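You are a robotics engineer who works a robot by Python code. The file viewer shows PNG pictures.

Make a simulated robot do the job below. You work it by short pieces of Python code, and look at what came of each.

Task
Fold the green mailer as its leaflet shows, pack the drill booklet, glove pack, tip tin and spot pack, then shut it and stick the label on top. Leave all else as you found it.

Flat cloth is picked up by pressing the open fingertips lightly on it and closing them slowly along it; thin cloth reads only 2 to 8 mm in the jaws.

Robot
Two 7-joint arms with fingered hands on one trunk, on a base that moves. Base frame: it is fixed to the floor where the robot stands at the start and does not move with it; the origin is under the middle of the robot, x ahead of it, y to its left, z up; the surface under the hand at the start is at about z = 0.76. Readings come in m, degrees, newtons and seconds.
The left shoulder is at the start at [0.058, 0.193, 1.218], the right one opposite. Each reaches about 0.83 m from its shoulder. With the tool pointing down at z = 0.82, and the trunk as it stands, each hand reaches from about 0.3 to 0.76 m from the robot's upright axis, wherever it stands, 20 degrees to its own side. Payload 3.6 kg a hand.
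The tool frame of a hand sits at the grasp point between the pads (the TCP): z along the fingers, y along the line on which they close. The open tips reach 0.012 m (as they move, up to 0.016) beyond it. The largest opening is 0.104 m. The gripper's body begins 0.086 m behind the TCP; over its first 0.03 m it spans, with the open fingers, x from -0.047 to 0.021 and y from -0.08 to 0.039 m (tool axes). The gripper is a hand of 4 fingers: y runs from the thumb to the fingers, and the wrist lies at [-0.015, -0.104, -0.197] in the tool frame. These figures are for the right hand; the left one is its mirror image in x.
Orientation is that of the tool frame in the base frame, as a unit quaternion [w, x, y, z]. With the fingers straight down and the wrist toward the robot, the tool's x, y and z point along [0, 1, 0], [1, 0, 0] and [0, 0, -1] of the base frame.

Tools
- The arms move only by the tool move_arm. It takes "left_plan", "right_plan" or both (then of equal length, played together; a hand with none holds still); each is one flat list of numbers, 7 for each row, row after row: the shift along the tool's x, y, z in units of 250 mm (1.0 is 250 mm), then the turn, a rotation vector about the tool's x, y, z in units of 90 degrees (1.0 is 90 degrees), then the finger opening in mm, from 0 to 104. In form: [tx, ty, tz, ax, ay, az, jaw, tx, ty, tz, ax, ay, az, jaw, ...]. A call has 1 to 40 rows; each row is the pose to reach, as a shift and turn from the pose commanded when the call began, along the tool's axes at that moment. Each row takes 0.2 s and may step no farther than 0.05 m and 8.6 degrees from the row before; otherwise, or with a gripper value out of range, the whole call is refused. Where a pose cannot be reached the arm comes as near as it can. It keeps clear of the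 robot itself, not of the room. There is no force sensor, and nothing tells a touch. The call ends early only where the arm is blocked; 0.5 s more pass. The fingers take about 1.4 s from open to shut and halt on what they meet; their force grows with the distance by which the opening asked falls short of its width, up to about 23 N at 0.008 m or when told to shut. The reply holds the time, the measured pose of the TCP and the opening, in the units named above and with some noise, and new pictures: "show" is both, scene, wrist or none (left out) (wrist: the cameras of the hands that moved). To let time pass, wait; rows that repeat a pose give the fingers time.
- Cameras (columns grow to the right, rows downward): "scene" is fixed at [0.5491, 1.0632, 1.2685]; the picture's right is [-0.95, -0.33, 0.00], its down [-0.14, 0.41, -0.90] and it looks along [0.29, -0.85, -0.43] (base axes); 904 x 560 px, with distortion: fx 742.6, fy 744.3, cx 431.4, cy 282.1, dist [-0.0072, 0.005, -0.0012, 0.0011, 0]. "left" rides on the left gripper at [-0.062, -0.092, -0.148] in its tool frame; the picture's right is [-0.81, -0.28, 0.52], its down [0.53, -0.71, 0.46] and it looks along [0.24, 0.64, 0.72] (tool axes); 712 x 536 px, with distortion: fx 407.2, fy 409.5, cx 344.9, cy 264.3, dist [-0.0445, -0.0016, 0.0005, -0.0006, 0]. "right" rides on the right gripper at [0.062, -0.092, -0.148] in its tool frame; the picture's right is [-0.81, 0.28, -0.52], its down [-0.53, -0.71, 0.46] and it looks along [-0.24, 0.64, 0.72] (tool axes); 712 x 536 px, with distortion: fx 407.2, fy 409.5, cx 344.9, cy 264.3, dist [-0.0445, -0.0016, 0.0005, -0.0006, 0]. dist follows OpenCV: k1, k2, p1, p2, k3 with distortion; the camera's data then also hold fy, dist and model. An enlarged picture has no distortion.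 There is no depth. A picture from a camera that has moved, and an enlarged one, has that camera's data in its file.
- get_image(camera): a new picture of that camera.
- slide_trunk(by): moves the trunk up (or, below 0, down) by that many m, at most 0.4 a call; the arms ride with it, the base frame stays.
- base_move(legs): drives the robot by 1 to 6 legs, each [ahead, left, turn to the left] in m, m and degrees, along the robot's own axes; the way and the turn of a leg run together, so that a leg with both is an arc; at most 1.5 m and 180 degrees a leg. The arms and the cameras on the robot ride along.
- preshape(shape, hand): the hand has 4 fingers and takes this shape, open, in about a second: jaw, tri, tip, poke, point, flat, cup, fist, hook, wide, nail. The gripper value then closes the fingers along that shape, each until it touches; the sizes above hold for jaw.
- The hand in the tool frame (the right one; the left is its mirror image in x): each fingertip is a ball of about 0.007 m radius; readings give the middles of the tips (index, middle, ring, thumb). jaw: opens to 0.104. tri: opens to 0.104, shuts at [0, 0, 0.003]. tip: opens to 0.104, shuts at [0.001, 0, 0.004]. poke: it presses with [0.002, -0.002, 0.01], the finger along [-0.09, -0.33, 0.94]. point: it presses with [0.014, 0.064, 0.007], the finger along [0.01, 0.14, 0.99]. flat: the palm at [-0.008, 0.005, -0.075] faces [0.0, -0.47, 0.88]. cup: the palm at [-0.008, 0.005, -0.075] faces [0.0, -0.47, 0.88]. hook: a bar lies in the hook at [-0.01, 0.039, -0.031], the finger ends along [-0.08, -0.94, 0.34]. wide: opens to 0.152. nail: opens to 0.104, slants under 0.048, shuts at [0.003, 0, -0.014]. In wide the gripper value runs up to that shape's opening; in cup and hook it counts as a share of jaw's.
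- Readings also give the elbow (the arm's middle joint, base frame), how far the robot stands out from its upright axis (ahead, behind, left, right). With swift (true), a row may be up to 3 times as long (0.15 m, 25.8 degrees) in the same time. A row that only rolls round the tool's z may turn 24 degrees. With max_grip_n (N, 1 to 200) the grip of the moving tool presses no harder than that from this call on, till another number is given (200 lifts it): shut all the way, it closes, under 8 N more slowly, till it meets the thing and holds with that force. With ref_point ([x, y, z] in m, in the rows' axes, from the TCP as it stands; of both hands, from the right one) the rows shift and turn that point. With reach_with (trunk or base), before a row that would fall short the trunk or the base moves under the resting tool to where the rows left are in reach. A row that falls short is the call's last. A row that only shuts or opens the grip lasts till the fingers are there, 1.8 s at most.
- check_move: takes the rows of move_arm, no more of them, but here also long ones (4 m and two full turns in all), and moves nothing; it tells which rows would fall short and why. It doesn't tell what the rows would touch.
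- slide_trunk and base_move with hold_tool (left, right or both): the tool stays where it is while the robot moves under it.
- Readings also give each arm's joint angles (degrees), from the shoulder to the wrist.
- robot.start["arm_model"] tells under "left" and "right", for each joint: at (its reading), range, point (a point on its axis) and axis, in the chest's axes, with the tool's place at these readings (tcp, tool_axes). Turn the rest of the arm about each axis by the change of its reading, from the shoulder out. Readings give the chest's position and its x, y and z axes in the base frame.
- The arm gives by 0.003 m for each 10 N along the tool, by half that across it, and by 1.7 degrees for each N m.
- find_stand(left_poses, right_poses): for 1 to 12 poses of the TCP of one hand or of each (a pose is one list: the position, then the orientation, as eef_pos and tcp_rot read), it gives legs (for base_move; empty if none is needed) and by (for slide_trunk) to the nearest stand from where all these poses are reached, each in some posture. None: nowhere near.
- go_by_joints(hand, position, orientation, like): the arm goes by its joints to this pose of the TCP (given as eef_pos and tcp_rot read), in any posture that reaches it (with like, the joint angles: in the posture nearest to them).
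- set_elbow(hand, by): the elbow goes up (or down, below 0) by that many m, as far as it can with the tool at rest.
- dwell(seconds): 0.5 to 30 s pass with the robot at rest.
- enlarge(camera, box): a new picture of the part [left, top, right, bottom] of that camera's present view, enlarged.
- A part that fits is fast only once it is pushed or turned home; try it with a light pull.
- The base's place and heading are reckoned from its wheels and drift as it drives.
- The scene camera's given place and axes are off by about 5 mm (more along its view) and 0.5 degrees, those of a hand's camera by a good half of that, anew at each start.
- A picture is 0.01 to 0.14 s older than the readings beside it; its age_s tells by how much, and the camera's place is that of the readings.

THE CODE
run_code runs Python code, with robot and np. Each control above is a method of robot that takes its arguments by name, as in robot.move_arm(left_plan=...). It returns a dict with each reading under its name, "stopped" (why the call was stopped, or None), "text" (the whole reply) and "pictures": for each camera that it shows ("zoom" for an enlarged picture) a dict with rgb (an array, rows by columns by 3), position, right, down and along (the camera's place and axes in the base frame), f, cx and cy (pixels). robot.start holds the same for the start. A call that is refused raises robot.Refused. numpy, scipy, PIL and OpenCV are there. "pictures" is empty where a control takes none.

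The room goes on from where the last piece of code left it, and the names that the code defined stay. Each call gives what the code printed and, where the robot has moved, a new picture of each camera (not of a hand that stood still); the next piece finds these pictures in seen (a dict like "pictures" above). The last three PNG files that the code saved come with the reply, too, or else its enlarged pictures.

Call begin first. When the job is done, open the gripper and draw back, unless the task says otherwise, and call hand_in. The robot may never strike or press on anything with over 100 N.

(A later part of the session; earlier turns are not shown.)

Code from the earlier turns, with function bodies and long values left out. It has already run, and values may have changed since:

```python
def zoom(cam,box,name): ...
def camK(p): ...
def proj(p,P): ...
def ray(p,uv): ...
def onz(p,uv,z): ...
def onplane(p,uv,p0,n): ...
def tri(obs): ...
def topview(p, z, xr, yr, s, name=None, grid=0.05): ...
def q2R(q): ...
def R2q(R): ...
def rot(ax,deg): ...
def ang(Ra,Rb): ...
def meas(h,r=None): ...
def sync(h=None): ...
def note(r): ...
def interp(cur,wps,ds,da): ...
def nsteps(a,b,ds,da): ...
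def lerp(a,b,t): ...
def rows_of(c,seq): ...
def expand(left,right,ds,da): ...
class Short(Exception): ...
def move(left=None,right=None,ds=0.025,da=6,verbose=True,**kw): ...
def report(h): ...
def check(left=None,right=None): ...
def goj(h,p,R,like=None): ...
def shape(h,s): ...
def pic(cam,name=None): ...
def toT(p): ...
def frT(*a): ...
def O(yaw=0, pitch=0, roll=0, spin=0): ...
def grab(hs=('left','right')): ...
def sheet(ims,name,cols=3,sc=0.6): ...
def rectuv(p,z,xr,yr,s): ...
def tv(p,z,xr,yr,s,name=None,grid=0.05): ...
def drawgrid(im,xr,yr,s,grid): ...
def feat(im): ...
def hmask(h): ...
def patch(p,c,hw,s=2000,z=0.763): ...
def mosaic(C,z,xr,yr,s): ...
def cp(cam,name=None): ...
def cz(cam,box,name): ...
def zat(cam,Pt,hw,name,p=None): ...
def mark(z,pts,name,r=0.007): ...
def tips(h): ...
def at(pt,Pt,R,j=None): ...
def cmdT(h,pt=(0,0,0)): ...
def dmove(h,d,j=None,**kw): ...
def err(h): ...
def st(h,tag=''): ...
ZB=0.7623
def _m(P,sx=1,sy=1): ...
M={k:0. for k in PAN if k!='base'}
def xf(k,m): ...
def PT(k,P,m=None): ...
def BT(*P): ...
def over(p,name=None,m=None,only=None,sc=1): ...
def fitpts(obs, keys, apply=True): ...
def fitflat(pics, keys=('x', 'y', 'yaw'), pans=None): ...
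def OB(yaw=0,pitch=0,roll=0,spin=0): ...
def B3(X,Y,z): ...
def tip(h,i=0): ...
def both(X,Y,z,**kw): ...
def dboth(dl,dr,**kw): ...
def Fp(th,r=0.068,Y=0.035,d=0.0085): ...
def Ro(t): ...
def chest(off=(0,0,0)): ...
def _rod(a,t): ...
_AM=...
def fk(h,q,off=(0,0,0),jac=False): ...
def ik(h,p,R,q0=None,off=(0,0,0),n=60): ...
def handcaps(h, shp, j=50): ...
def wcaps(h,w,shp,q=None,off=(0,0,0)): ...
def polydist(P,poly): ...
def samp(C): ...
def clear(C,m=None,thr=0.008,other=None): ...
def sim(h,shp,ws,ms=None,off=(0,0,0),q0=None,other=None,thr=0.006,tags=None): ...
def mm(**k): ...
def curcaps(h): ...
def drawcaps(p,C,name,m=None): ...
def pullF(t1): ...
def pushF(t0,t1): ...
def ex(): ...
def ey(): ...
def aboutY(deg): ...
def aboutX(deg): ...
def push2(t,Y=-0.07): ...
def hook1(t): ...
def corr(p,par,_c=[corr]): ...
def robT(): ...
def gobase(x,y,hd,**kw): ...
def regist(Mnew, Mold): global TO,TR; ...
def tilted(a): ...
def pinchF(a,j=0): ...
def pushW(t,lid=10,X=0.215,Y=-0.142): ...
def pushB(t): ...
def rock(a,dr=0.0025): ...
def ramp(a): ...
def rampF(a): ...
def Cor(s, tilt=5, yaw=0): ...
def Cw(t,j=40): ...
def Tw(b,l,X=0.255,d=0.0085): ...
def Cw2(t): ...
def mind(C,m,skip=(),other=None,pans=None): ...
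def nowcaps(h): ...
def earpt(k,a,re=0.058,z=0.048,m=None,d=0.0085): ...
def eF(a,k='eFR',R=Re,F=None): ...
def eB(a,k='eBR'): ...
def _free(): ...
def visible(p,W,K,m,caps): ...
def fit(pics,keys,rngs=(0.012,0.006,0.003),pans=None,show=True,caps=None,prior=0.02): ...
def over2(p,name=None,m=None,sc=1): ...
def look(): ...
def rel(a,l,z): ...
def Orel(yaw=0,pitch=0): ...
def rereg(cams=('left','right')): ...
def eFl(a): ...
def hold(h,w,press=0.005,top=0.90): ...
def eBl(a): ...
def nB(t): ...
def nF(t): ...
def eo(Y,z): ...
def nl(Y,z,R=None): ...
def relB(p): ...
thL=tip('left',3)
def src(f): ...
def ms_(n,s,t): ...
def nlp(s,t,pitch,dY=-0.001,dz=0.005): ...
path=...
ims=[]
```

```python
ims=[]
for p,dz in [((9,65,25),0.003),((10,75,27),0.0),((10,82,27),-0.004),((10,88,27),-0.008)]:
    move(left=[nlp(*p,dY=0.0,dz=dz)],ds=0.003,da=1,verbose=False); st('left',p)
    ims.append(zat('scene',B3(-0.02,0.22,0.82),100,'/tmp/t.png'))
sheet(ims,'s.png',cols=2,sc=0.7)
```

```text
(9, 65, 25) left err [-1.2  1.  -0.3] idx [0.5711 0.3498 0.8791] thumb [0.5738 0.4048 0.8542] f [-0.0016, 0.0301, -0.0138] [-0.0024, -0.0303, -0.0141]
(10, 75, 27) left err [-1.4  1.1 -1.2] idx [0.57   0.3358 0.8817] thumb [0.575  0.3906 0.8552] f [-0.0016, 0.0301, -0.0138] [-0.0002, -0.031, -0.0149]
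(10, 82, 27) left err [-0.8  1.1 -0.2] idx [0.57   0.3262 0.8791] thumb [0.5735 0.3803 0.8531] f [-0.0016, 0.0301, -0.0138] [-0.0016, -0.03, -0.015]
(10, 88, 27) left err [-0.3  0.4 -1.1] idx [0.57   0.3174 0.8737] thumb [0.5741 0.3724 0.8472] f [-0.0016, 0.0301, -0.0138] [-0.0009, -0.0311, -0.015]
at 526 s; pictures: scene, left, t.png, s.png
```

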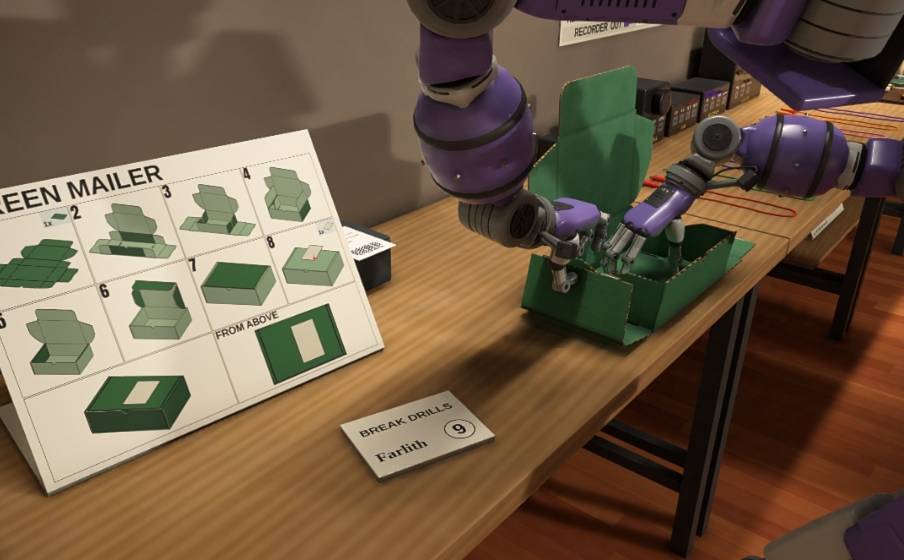

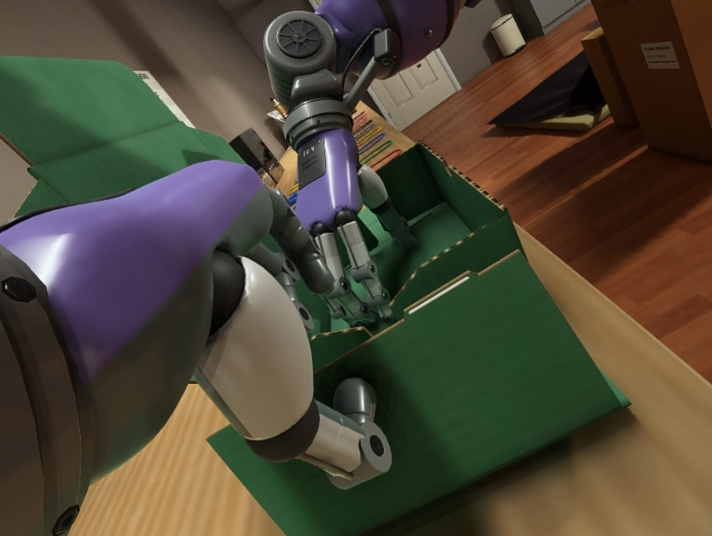

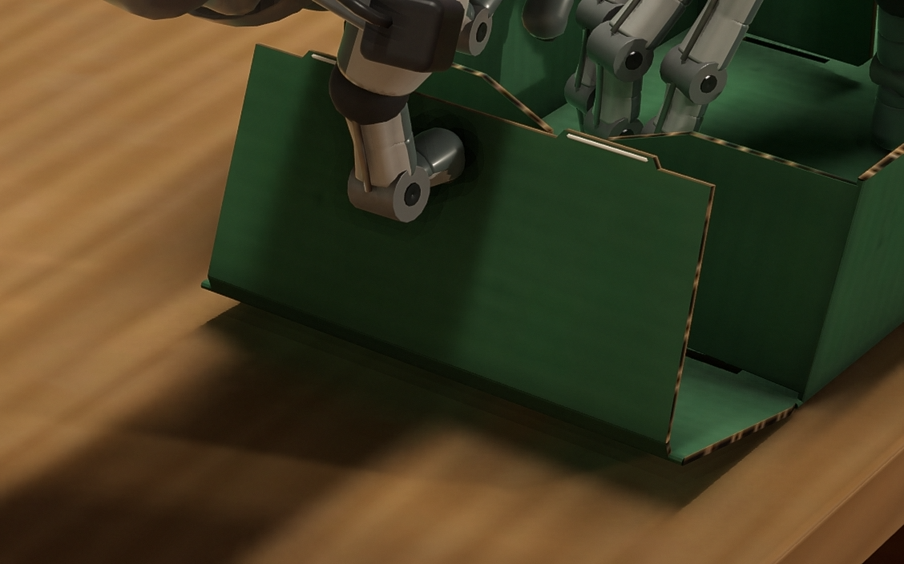

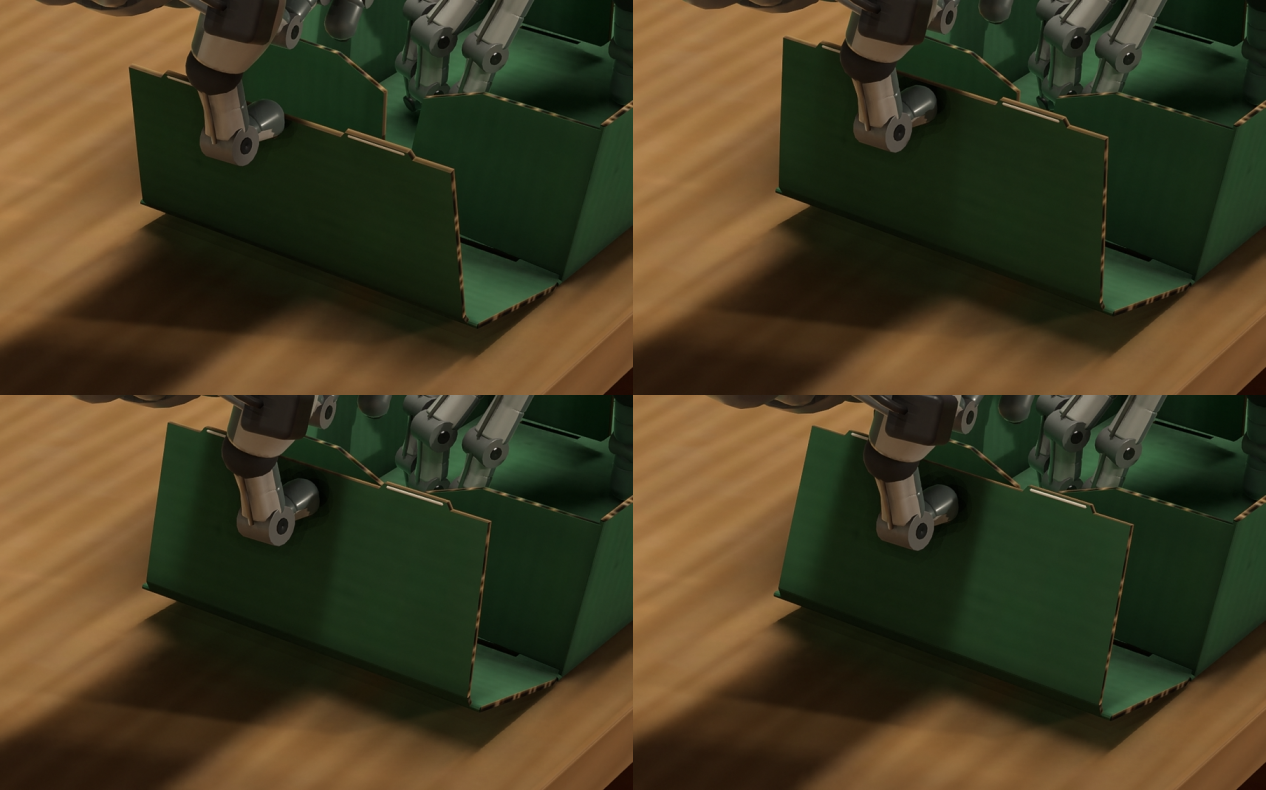

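```python
P=look(); M.update(ms_('L',17,84))
z=zat('scene',B3(-0.02,0.18,0.82),120,'/tmp/t.png')
fit([P['left'],z],['x','y','yaw','sL','tL','iL'],rngs=(0.01,0.005,0.003)); over2(z,'z.png'); over2(P['left'],'l.png')
print(relB(PT('iL',(0,0.2865))),relB(PT('iL',(0,0.21))),relB(toT(tips('left'))))
```

```text
fit {'x': 0.5632, 'y': 0.1724, 'yaw': -2.8, 'sL': 9.9, 'tL': 82.5, 'iL': 8.8} med 0.56 {'F': 73, 'tuck': 26, 'eFL': 38, 'eBL': 8, 'sL': 17, 'tL': 2, 'iL': 94, 'eFR': 34, 'eBR': 21, 'iR': 1}
[-0.      0.1883  0.094 ] [-0.      0.2031  0.0189] [[-0.0005  0.1452  0.1114]
 [ 0.0111  0.1908  0.1249]
 [ 0.0264  0.1965  0.1319]
 [ 0.001   0.2003  0.0849]]
at 526 s; pictures: scene, t.png, z.png, l.png
```

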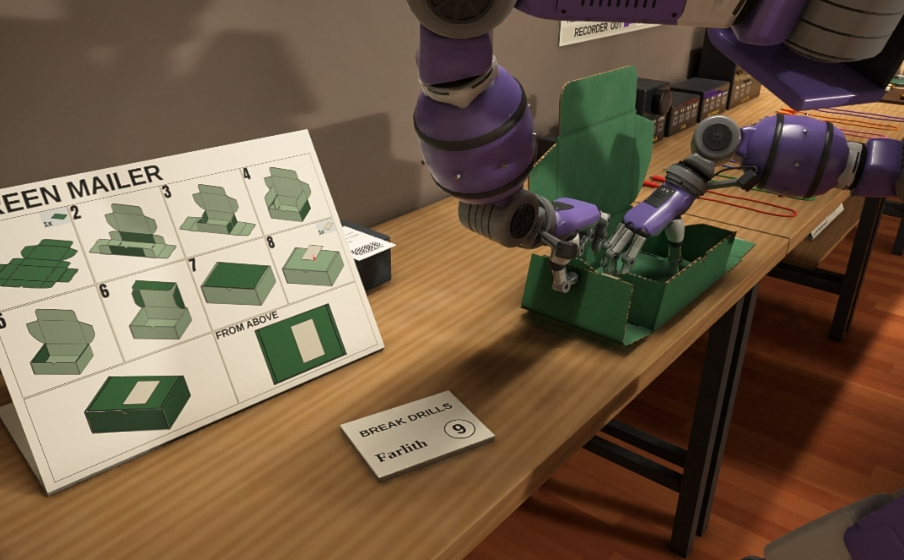

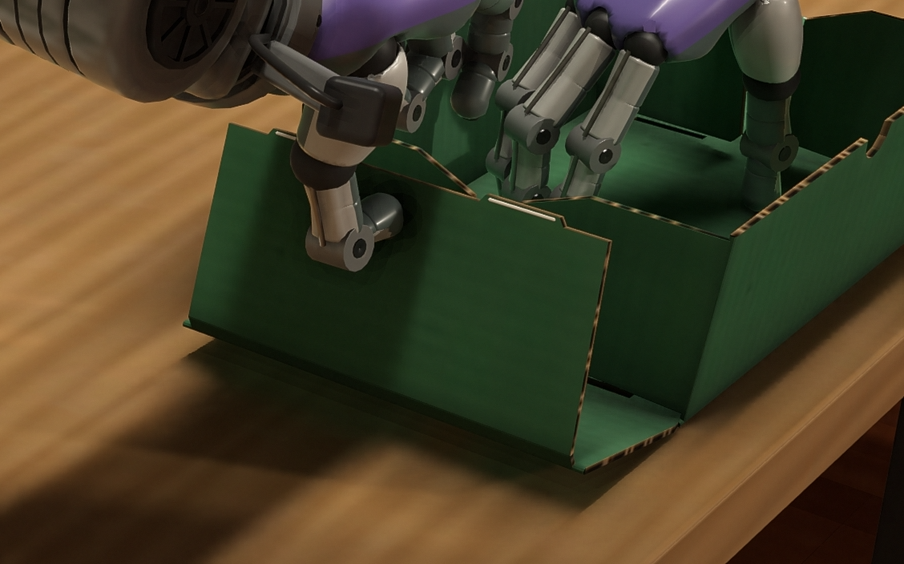

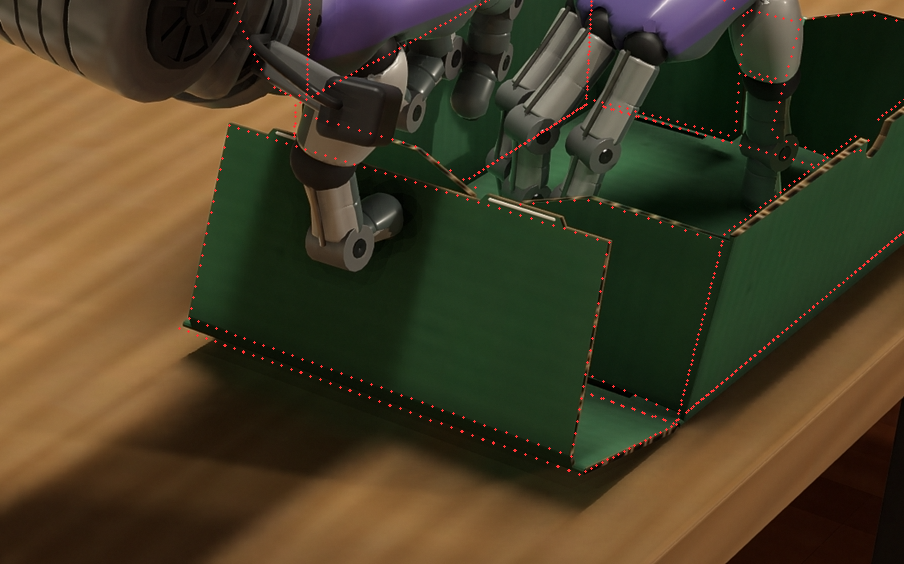

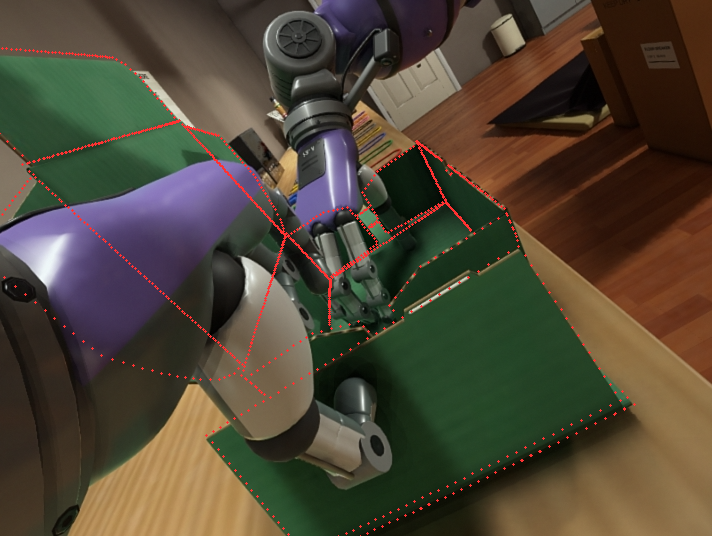

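```python
def onp(n,d,s,t,off=0.0085,X=0.):
    sg=1 if n=='L' else -1
    return PT('i'+n,(X,sg*(0.21+d),-off),mm(**{'s'+n:s,'t'+n:t*0.75,'i'+n:t*0.25}))
def ms_(n,s,t): return {'s'+n:s,'t'+n:t*0.75,'i'+n:t*0.25}
print(relB(onp('L',0.064,10,91)))
pth=[(0.062,18,86,27),(0.060,30,80,24),(0.058,42,78,20),(0.058,54,78,15),(0.058,66,78,10)]
ws=[at(thL,onp('L',d,s,t),OB(-90,p),46) for d,s,t,p in pth]
sim('left','nail',ws,[ms_('L',p[1],p[2]) for p in pth],other=nowcaps('right'),thr=0.012)
for w,p in list(zip(ws,pth))[:3]:
    move(left=[w],ds=0.005,da=2,verbose=False); st('left')
    M.update(ms_('L',p[1],p[2])); z=zat('scene',B3(-0.02,0.16,0.83),120,'/tmp/t.png'); L=cp('left')
    fit([L,z],['sL','iL'],rngs=(0.015,0.008,0.004)); print(p,M['sL'],M['tL']+M['iL'])
over2(z,'z.png')
```

```text
[-0.      0.2006  0.0834]
0 ok [-44 114   6 114  53  35   6] {'iL:th': -1}
1 ok [-41 115   6 118  55  28   6] {'iL:th': -1}
2 ok [-40 117  11 121  60  19   4] {'iL:th': -1}
3 ok [-45 118  22 123  70   8  -2] {'iL:th': -1}
4 ok [-56 117  40 123  58  -7  12] {'iL:th': -1}
 left err [-1.2  0.4 -1.2] idx [0.5683 0.3127 0.8797] thumb [0.5709 0.3683 0.8529] f [-0.0016, 0.0301, -0.0138] [-0.0022, -0.0316, -0.015]
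fit {'sL': 14.2, 'iL': 28.3} med 1.12 {'F': 84, 'tuck': 46, 'eFL': 32, 'eBL': 4, 'sL': 17, 'iL': 93, 'eFR': 37, 'eBR': 22, 'iR': 1, 'wL': 2, 'tL': 2}
(0.062, 18, 86, 27) 14.231099214479535 92.78700110708347
 left err [-0.6  0.3 -1.1] idx [0.5682 0.2981 0.889 ] thumb [0.5718 0.3543 0.8648] f [-0.0016, 0.0301, -0.0138] [-0.0012, -0.0312, -0.0144]
fit {'sL': 20.8, 'iL': 33.2} med 0.66 {'F': 84, 'tuck': 27, 'eFL': 23, 'wL': 12, 'sL': 17, 'iL': 94, 'eFR': 36, 'eBR': 19, 'tL': 2}
(0.06, 30, 80, 24) 20.774321010763686 93.20533849999997
 left err [-2.2  0.6 -1.2] idx [0.5655 0.2773 0.8932] thumb [0.5693 0.3349 0.8734] f [-0.0016, 0.0301, -0.0138] [-0.0011, -0.0309, -0.0148]
fit {'sL': 34.0, 'iL': 23.0} med 1.48 {'F': 84, 'tuck': 33, 'wL': 16, 'tL': 1, 'iL': 25, 'eFR': 35, 'eBR': 16, 'wR': 6, 'eFL': 9}
(0.058, 42, 78, 20) 34.03227035789017 81.48027736662742
at 529 s; pictures: scene, left, t.png, z.png
```

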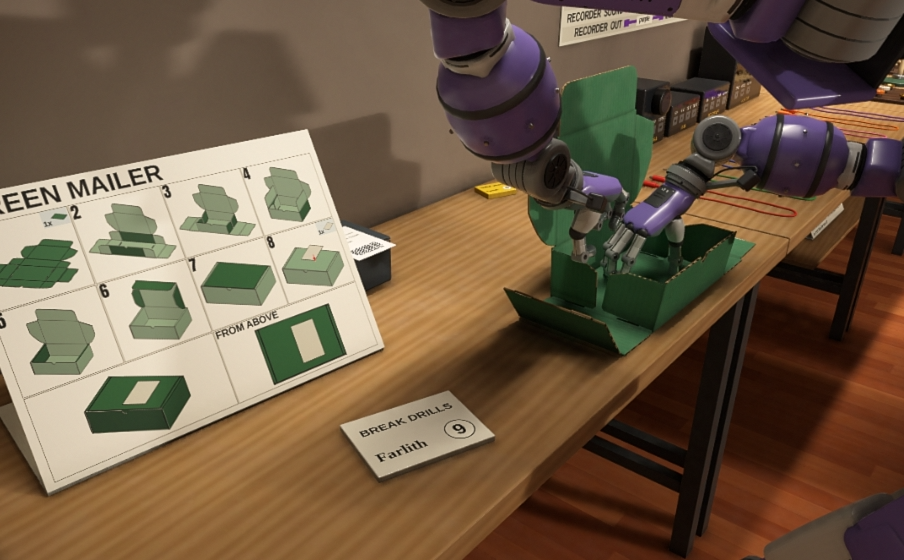

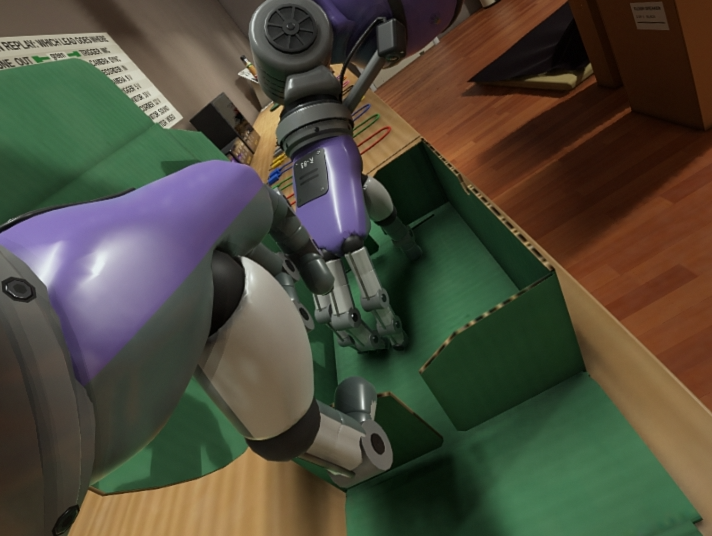

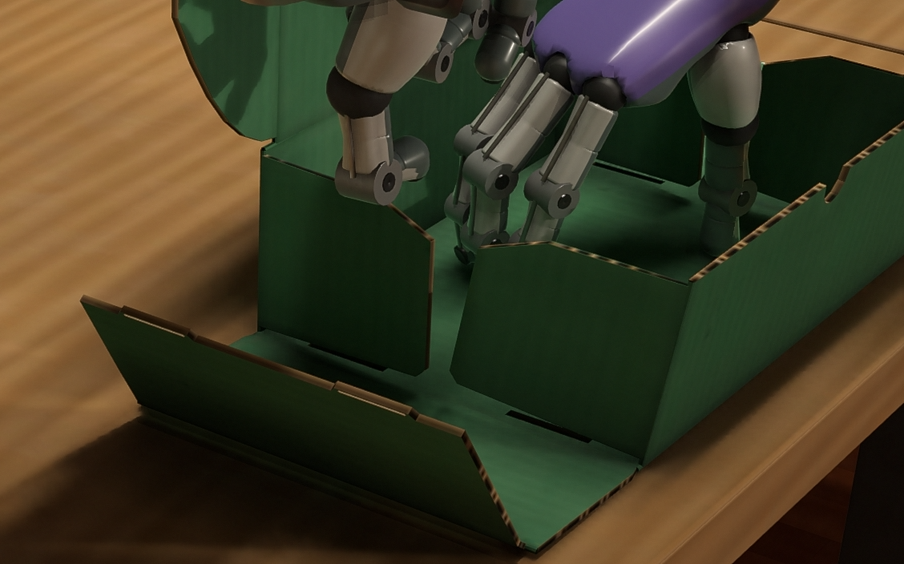

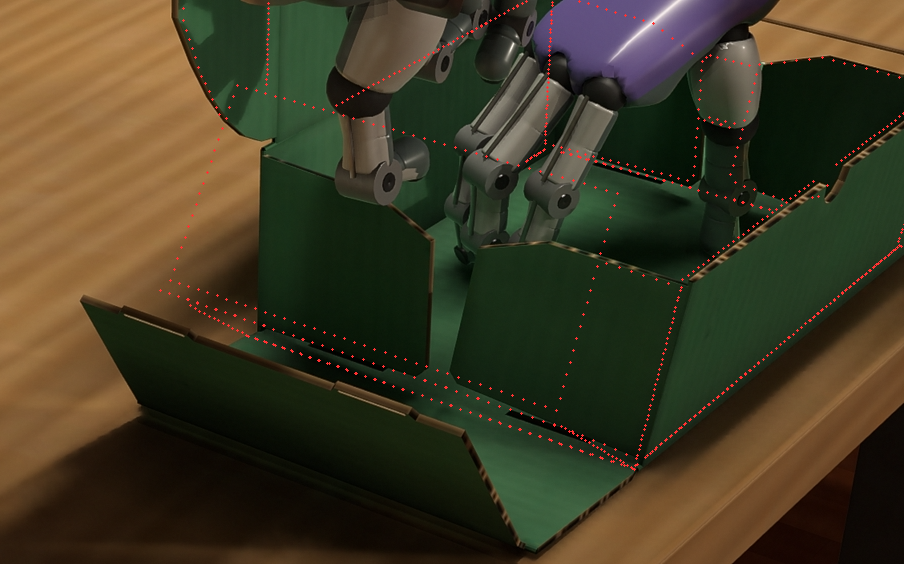

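```python
M.update(ms_('L',2,48)); z=zat('scene',B3(-0.02,0.19,0.80),120,'/tmp/t.png')
fit([cp('left'),z],['sL','iL'],rngs=(0.015,0.008,0.004)); print(M['sL'],M['tL']+M['iL']); over2(z,'z.png')
def pin(n,d,s,t,pitch,j,X=-0.006):
    sg=1 if n=='L' else -1
    return at((0,0,0.003),onp(n,d,s,t,0,X),OB(-90*sg,pitch),j)
s0,t0=M['sL'],M['tL']+M['iL']; p0=90-s0-t0
pth=[(0.105,s0,t0,p0,30),(0.045,s0,t0,p0,30),(0.045,15,45,32,2),(0.045,30,40,24,2),(0.045,45,36,15,2),(0.045,60,32,7,2),(0.045,75,28,0,2),(0.045,90,24,-8,2)]
ws=[pin('L',*p) for p in pth]
sim('left','jaw',ws,[ms_('L',p[1],p[2]) for p in pth],other=nowcaps('right'),thr=0.012,tags=pth);
```

```text
fit {'sL': -0.7, 'iL': 20.1} med 1.15 {'F': 74, 'tuck': 33, 'eFL': 77, 'eBL': 57, 'wL': 21, 'sL': 35, 'eFR': 24, 'eBR': 16, 'wR': 6, 'iL': 58}
-0.7486768947 56.10510538485423
(0.105, -0.7486768947, 56.10510538485423, 34.64357150984577, 30) ok [-33 104 -15 101  35  58  14] {}
(0.045, -0.7486768947, 56.10510538485423, 34.64357150984577, 30) ok [-64 120   1  96  57  66  -2] {}
(0.045, 15, 45, 32, 2) ok [-52 118  -5 103  55  59  -1] {'iL:f0': -1, 'iL:f2': -1, 'iL:th': -1, 'iL:f1': -1}
(0.045, 30, 40, 24, 2) ok [-38 123 -14 114  61  48  -2] {'iL:f0': -1, 'iL:f2': -1, 'iL:th': -1, 'iL:f1': -1}
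(0.045, 45, 36, 15, 2) ok [-28 128 -14 123  68  33  -3] {'iL:f0': -1, 'iL:f2': -1, 'iL:th': -1, 'iL:f1': -1}
(0.045, 60, 32, 7, 2) ok [-25 128  -5 128  77  15  -5] {'iL:f0': -1, 'iL:f2': -1, 'iL:th': -1, 'iL:f1': -1}
(0.045, 75, 28, 0, 2) ok [-32 119  18 130  73 -11   2] {'iL:f0': -1, 'iL:f2': -1, 'iL:th': -1, 'iL:f1': -1}
(0.045, 90, 24, -8, 2) ok [-40 127  30 128  69 -22  16] {'iL:f0': -1, 'iL:f2': -1, 'iL:th': -2, 'iL:f1': -1}
at 529 s; pictures: t.png, z.png
```

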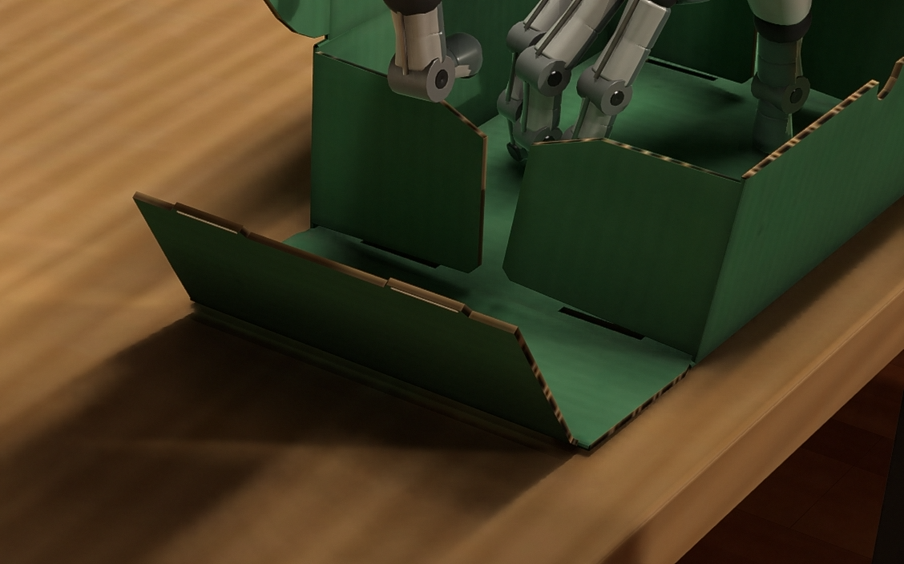

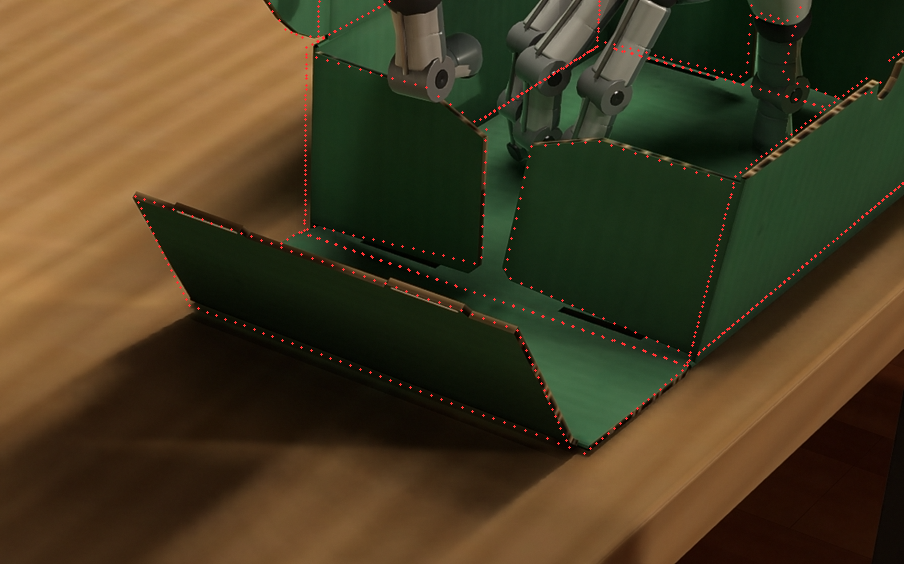

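```python
M.update(ms_('L',0,55)); M['y']=0.174
dmove('left',[0,0.06,0.02],verbose=False); shape('left','jaw')
move(left=[(None,None,34)],verbose=False)
move(left=[pin('L',0.115,0,55,28,34)]); sync('left')
move(left=[pin('L',0.048,0,55,28,34)],ds=0.01)
z=zat('scene',B3(-0.02,0.21,0.80),120,'z.png')
```

```text
left jaw 0.1008 [[-0.0063, 0.0578, 0.0025], [0.0105, 0.0522, 0.0045], [0.0263, 0.0543, 0.0013], [-0.0012, -0.0593, 0.0018]] None
left T [0.5697 0.4506 0.8618] err mm [-1.2  0.6 -1. ] ang 0.2 open 0.0331 J [-23.1, 111.2, -27.0, 106.7, 40.5, 54.2, 10.3]
left T [0.5681 0.4107 0.8076] err mm [-0.9 -0.9 -0.3] ang 0.3 open 0.0331 J [-55.0, 106.9, 7.6, 102.1, 39.5, 46.2, 9.9]
at 537 s; pictures: scene, left, z.png
```

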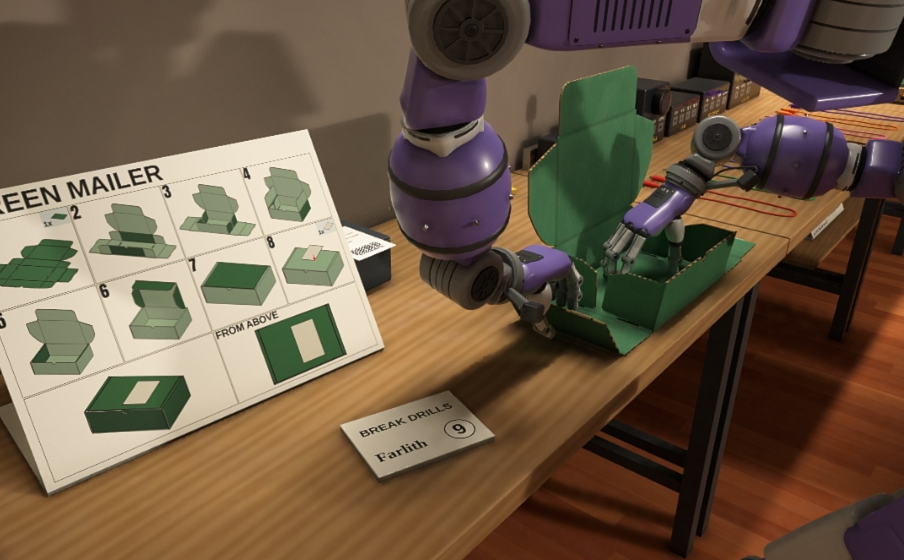

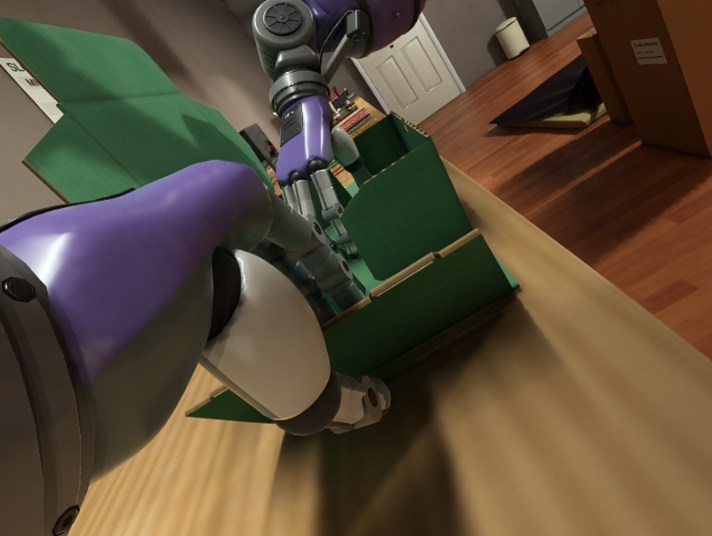

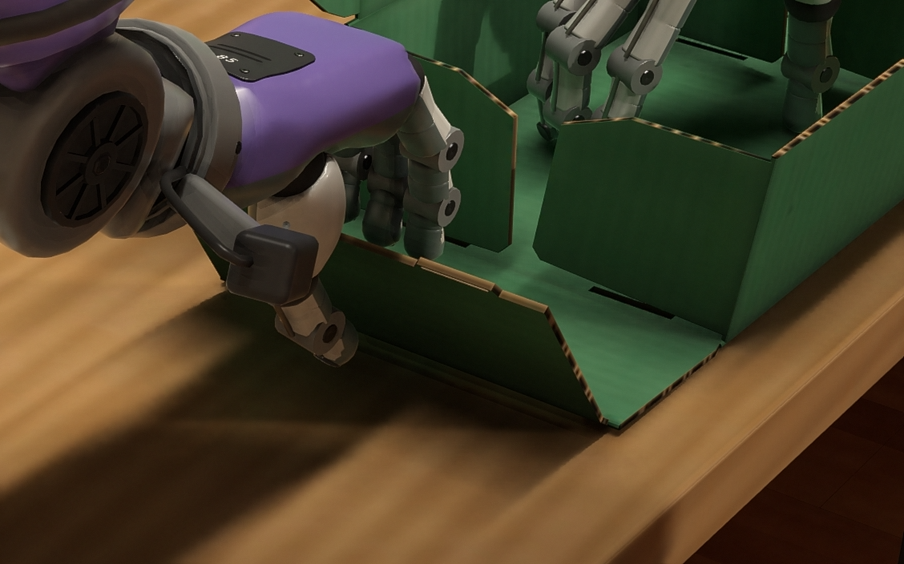

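```python
move(left=[(None,None,0)],max_grip_n=12); st('left')
ims=[]
for p in [(0.048,12,48,25,0),(0.048,28,42,18,0),(0.048,45,36,10,0)]:
    move(left=[pin('L',*p)],ds=0.008,da=3,verbose=False); st('left',p)
    M.update(ms_('L',p[1],p[2])); z=zat('scene',B3(-0.02,0.17,0.82),120,'/tmp/t.png'); ims.append(over2(z))
sheet(ims,'s.png',cols=2,sc=0.7)
```

```text
left T [0.5681 0.4105 0.8078] err mm [-1.  -1.1 -0.1] ang 0.3 open 0.0001 J [-54.9, 106.8, 7.6, 102.2, 39.5, 46.1, 9.8]
 left err [-1.  -1.1 -0.1] idx [0.562  0.4048 0.8067] thumb [0.5689 0.4176 0.8008] f [-0.0058, 0.0048, 0.0038] [0.0004, -0.0096, 0.0028]
(0.048, 12, 48, 25, 0) left err [-0.4  0.5 -1.6] idx [0.5622 0.4007 0.824 ] thumb [0.5689 0.4128 0.8192] f [-0.0058, 0.0048, 0.0038] [0.0003, -0.0085, 0.0029]
(0.048, 28, 42, 18, 0) left err [-0.6 -0.7 -1.6] idx [0.5612 0.3834 0.8481] thumb [0.568  0.396  0.8448] f [-0.0058, 0.0048, 0.0038] [0.0003, -0.0085, 0.0029]
(0.048, 45, 36, 10, 0) left err [ 0.3  0.4 -0.7] idx [0.5609 0.3607 0.8697] thumb [0.5665 0.3741 0.8683] f [-0.0058, 0.0048, 0.0038] [-0.0009, -0.0089, 0.0028]
at 542 s; pictures: scene, left, t.png, s.png
```

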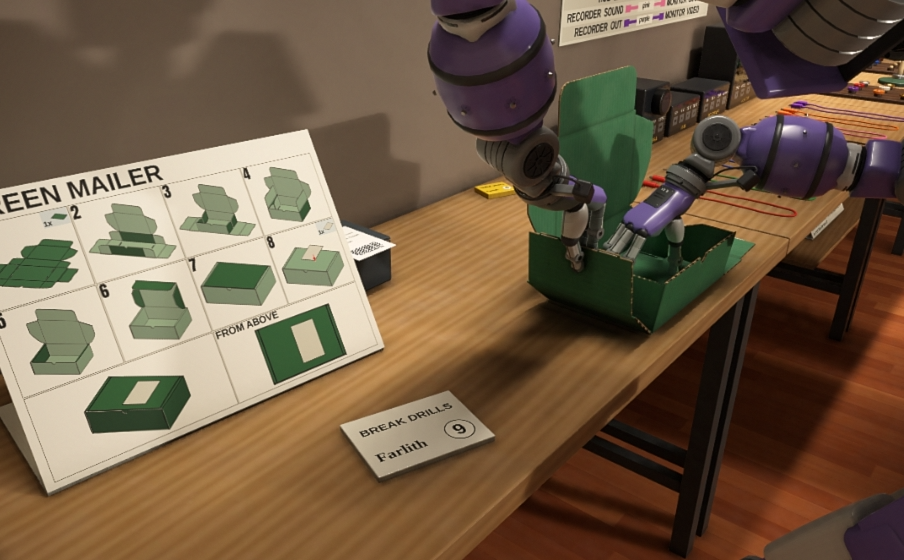

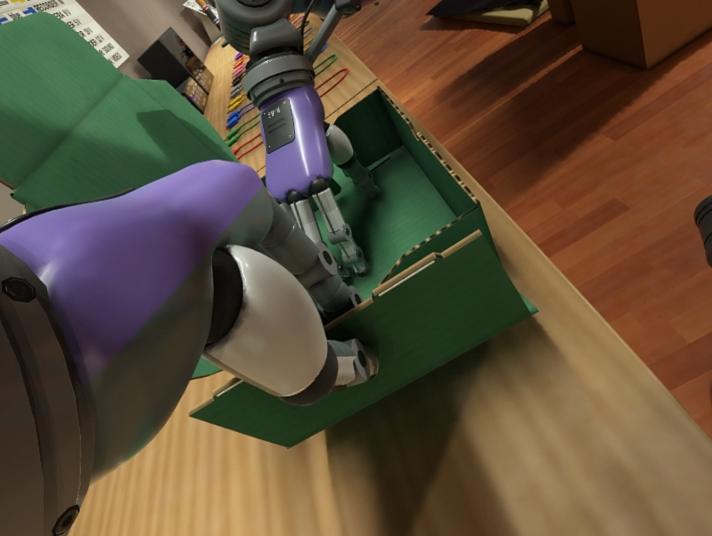

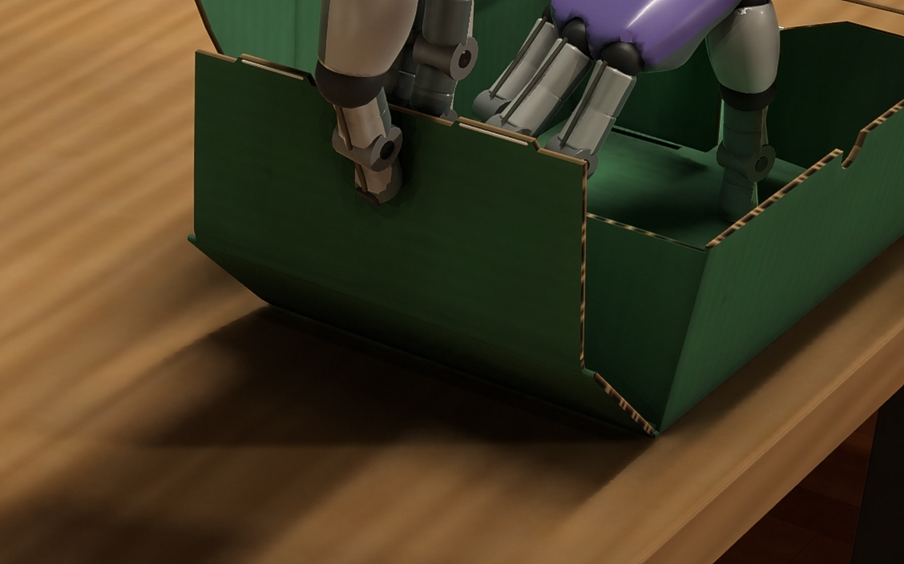

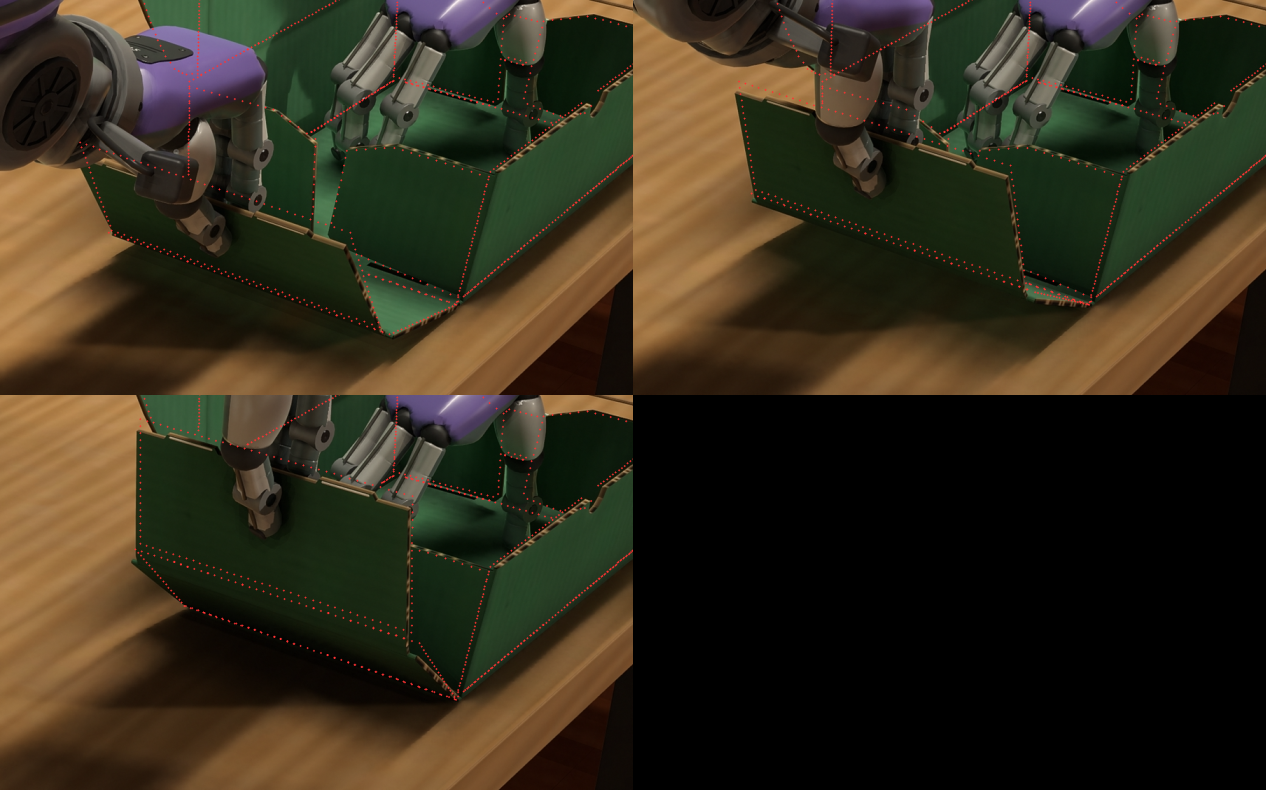

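```python
def fitside(n='L',cams=('left',),show=None,keys=None,rngs=(0.012,0.006,0.003)):
    sg=1 if n=='L' else -1
    z=zat('scene',B3(-0.02,0.13*sg,0.83),130,'/tmp/t.png'); ps=[cp(c) for c in cams]+[z]
    fit(ps,keys or ['s'+n,'i'+n],rngs=rngs,show=False); s,t=M['s'+n],M['t'+n]+M['i'+n]
    print('side %.1f strip %.1f'%(s,t),{k:round(M[k],4) for k in (keys or [])}); 
    if show: over2(z,show)
    return ps
M.update(ms_('L',39,44)); fitside()
R,t=xf('iL',M); print('thumb on panel',(toT(tips('left'))[3]-t)@R)
ims=[]
for p in [(0.053,58,34,2,0),(0.053,73,30,-4,0),(0.053,86,26,-10,0)]:
    move(left=[pin('L',*p)],ds=0.008,da=3,verbose=False); st('left',p)
    M.update(ms_('L',p[1],p[2])); ps=fitside(); ims.append(over2(ps[-1]))
sheet(ims,'s.png',cols=2,sc=0.7)
```

```text
side 41.2 strip 39.2 {}
thumb on panel [-0.0066  0.2607 -0.005 ]
(0.053, 58, 34, 2, 0) left err [-0.6  2.2 -0.9] idx [0.5589 0.3382 0.8856] thumb [0.5655 0.3513 0.886 ] f [-0.0058, 0.0048, 0.0038] [0.0001, -0.0086, 0.003]
side 57.9 strip 29.8 {}
(0.053, 73, 30, -4, 0) left err [-0.   1.7 -0.7] idx [0.5579 0.308  0.8925] thumb [0.5645 0.321  0.8942] f [-0.0058, 0.0048, 0.0038] [0.0001, -0.0086, 0.003]
side 73.1 strip 25.7 {}
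(0.053, 86, 26, -10, 0) left err [-0.7 -0.9 -1.3] idx [0.556  0.2793 0.8919] thumb [0.5626 0.292  0.8951] f [-0.0058, 0.0048, 0.0038] [0.0001, -0.0086, 0.003]
side 85.9 strip 22.4 {}
at 546 s; pictures: scene, left, t.png, s.png
```

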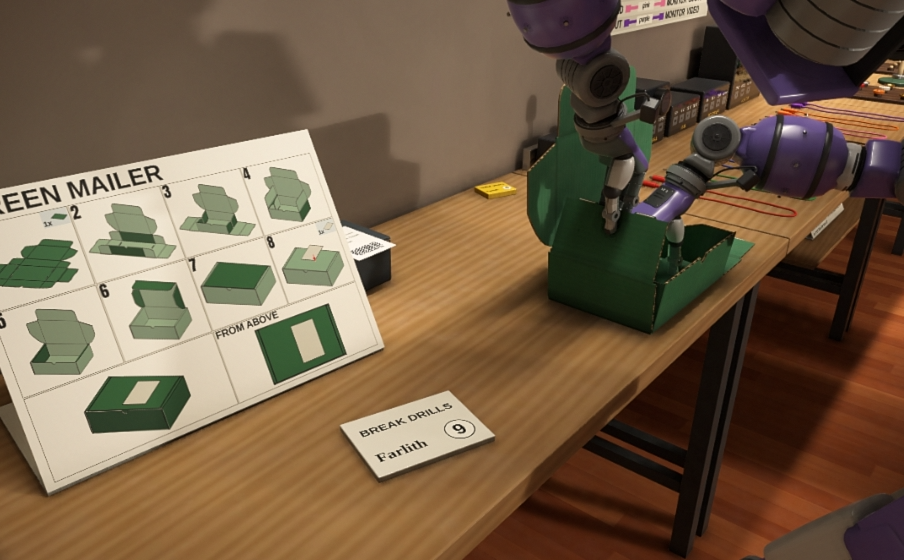

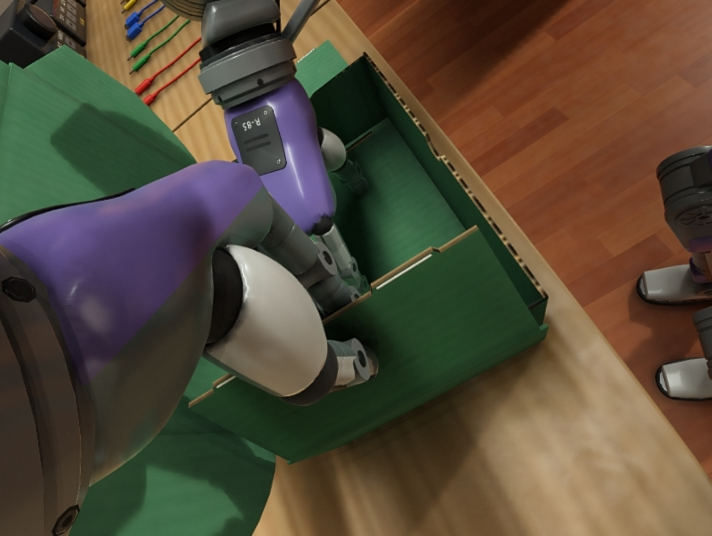

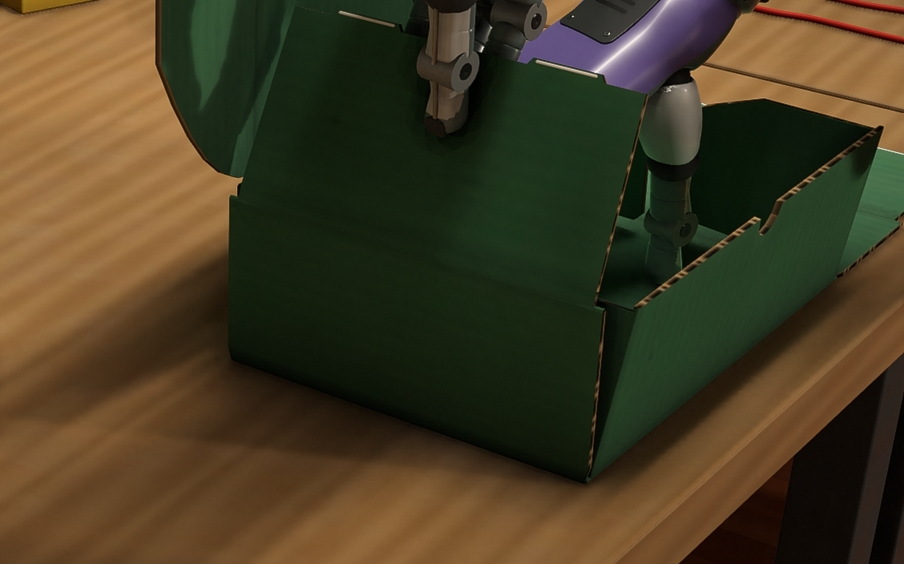

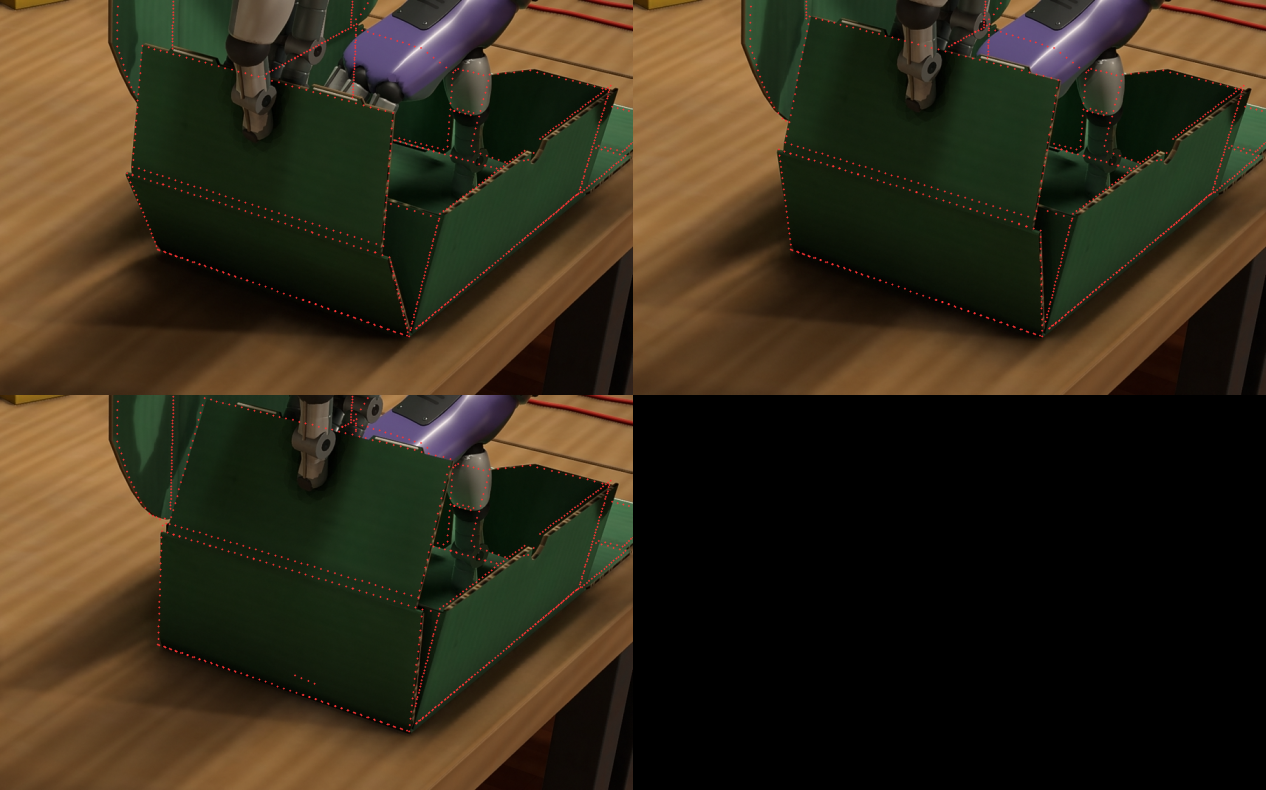

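```python
move(left=[pin('L',0.053,91,24,-12,0)],ds=0.004,da=2,verbose=False); st('left'); M.update(ms_('L',90,22)); fitside()
move(left=[pin('L',0.053,75,32,-6,0),pin('L',0.052,60,40,-4,0),pin('L',0.050,50,48,-4,0)],ds=0.012,da=3,verbose=False); st('left')
move(left=[(None,None,40)],max_grip_n=200,verbose=False)
dmove('left',[0,0.0,0.055]); M.update(ms_('L',50,48))
ps=fitside(cams=('left','right'),keys=['x','y','yaw','sL','iL','F','B','lid','eFL','eBL'],show='z.png',rngs=(0.015,0.008,0.004,0.003)); over2(ps[0],'l.png'); over2(ps[1],'r.png')
```

```text
left err [ 0.3  0.2 -0.7] idx [0.5565 0.2702 0.8913] thumb [0.563  0.2834 0.895 ] f [-0.0057, 0.0054, 0.0038] [0.0001, -0.0086, 0.003]
side 90.1 strip 24.1 {}
 left err [-1.  -1.3  0.7] idx [0.5578 0.3395 0.8766] thumb [0.5653 0.3513 0.8786] f [-0.0067, 0.0037, 0.0042] [0.0001, -0.0086, 0.003]
left T [0.5646 0.3428 0.9354] err mm [-1.1 -1.   0.1] ang 0.1 open 0.0377 J [-10.7, 143.6, -9.2, 134.8, 69.9, 10.3, 16.9]
side 48.1 strip 46.3 {'x': 0.5632, 'y': 0.1733, 'yaw': -2.7418, 'sL': 48.0812, 'iL': 10.3326, 'F': 85.3409, 'B': 86.0945, 'lid': -0.3174, 'eFL': 90.5457, 'eBL': 89.6166}
at 551 s; pictures: scene, left, z.png, l.png, r.png
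```

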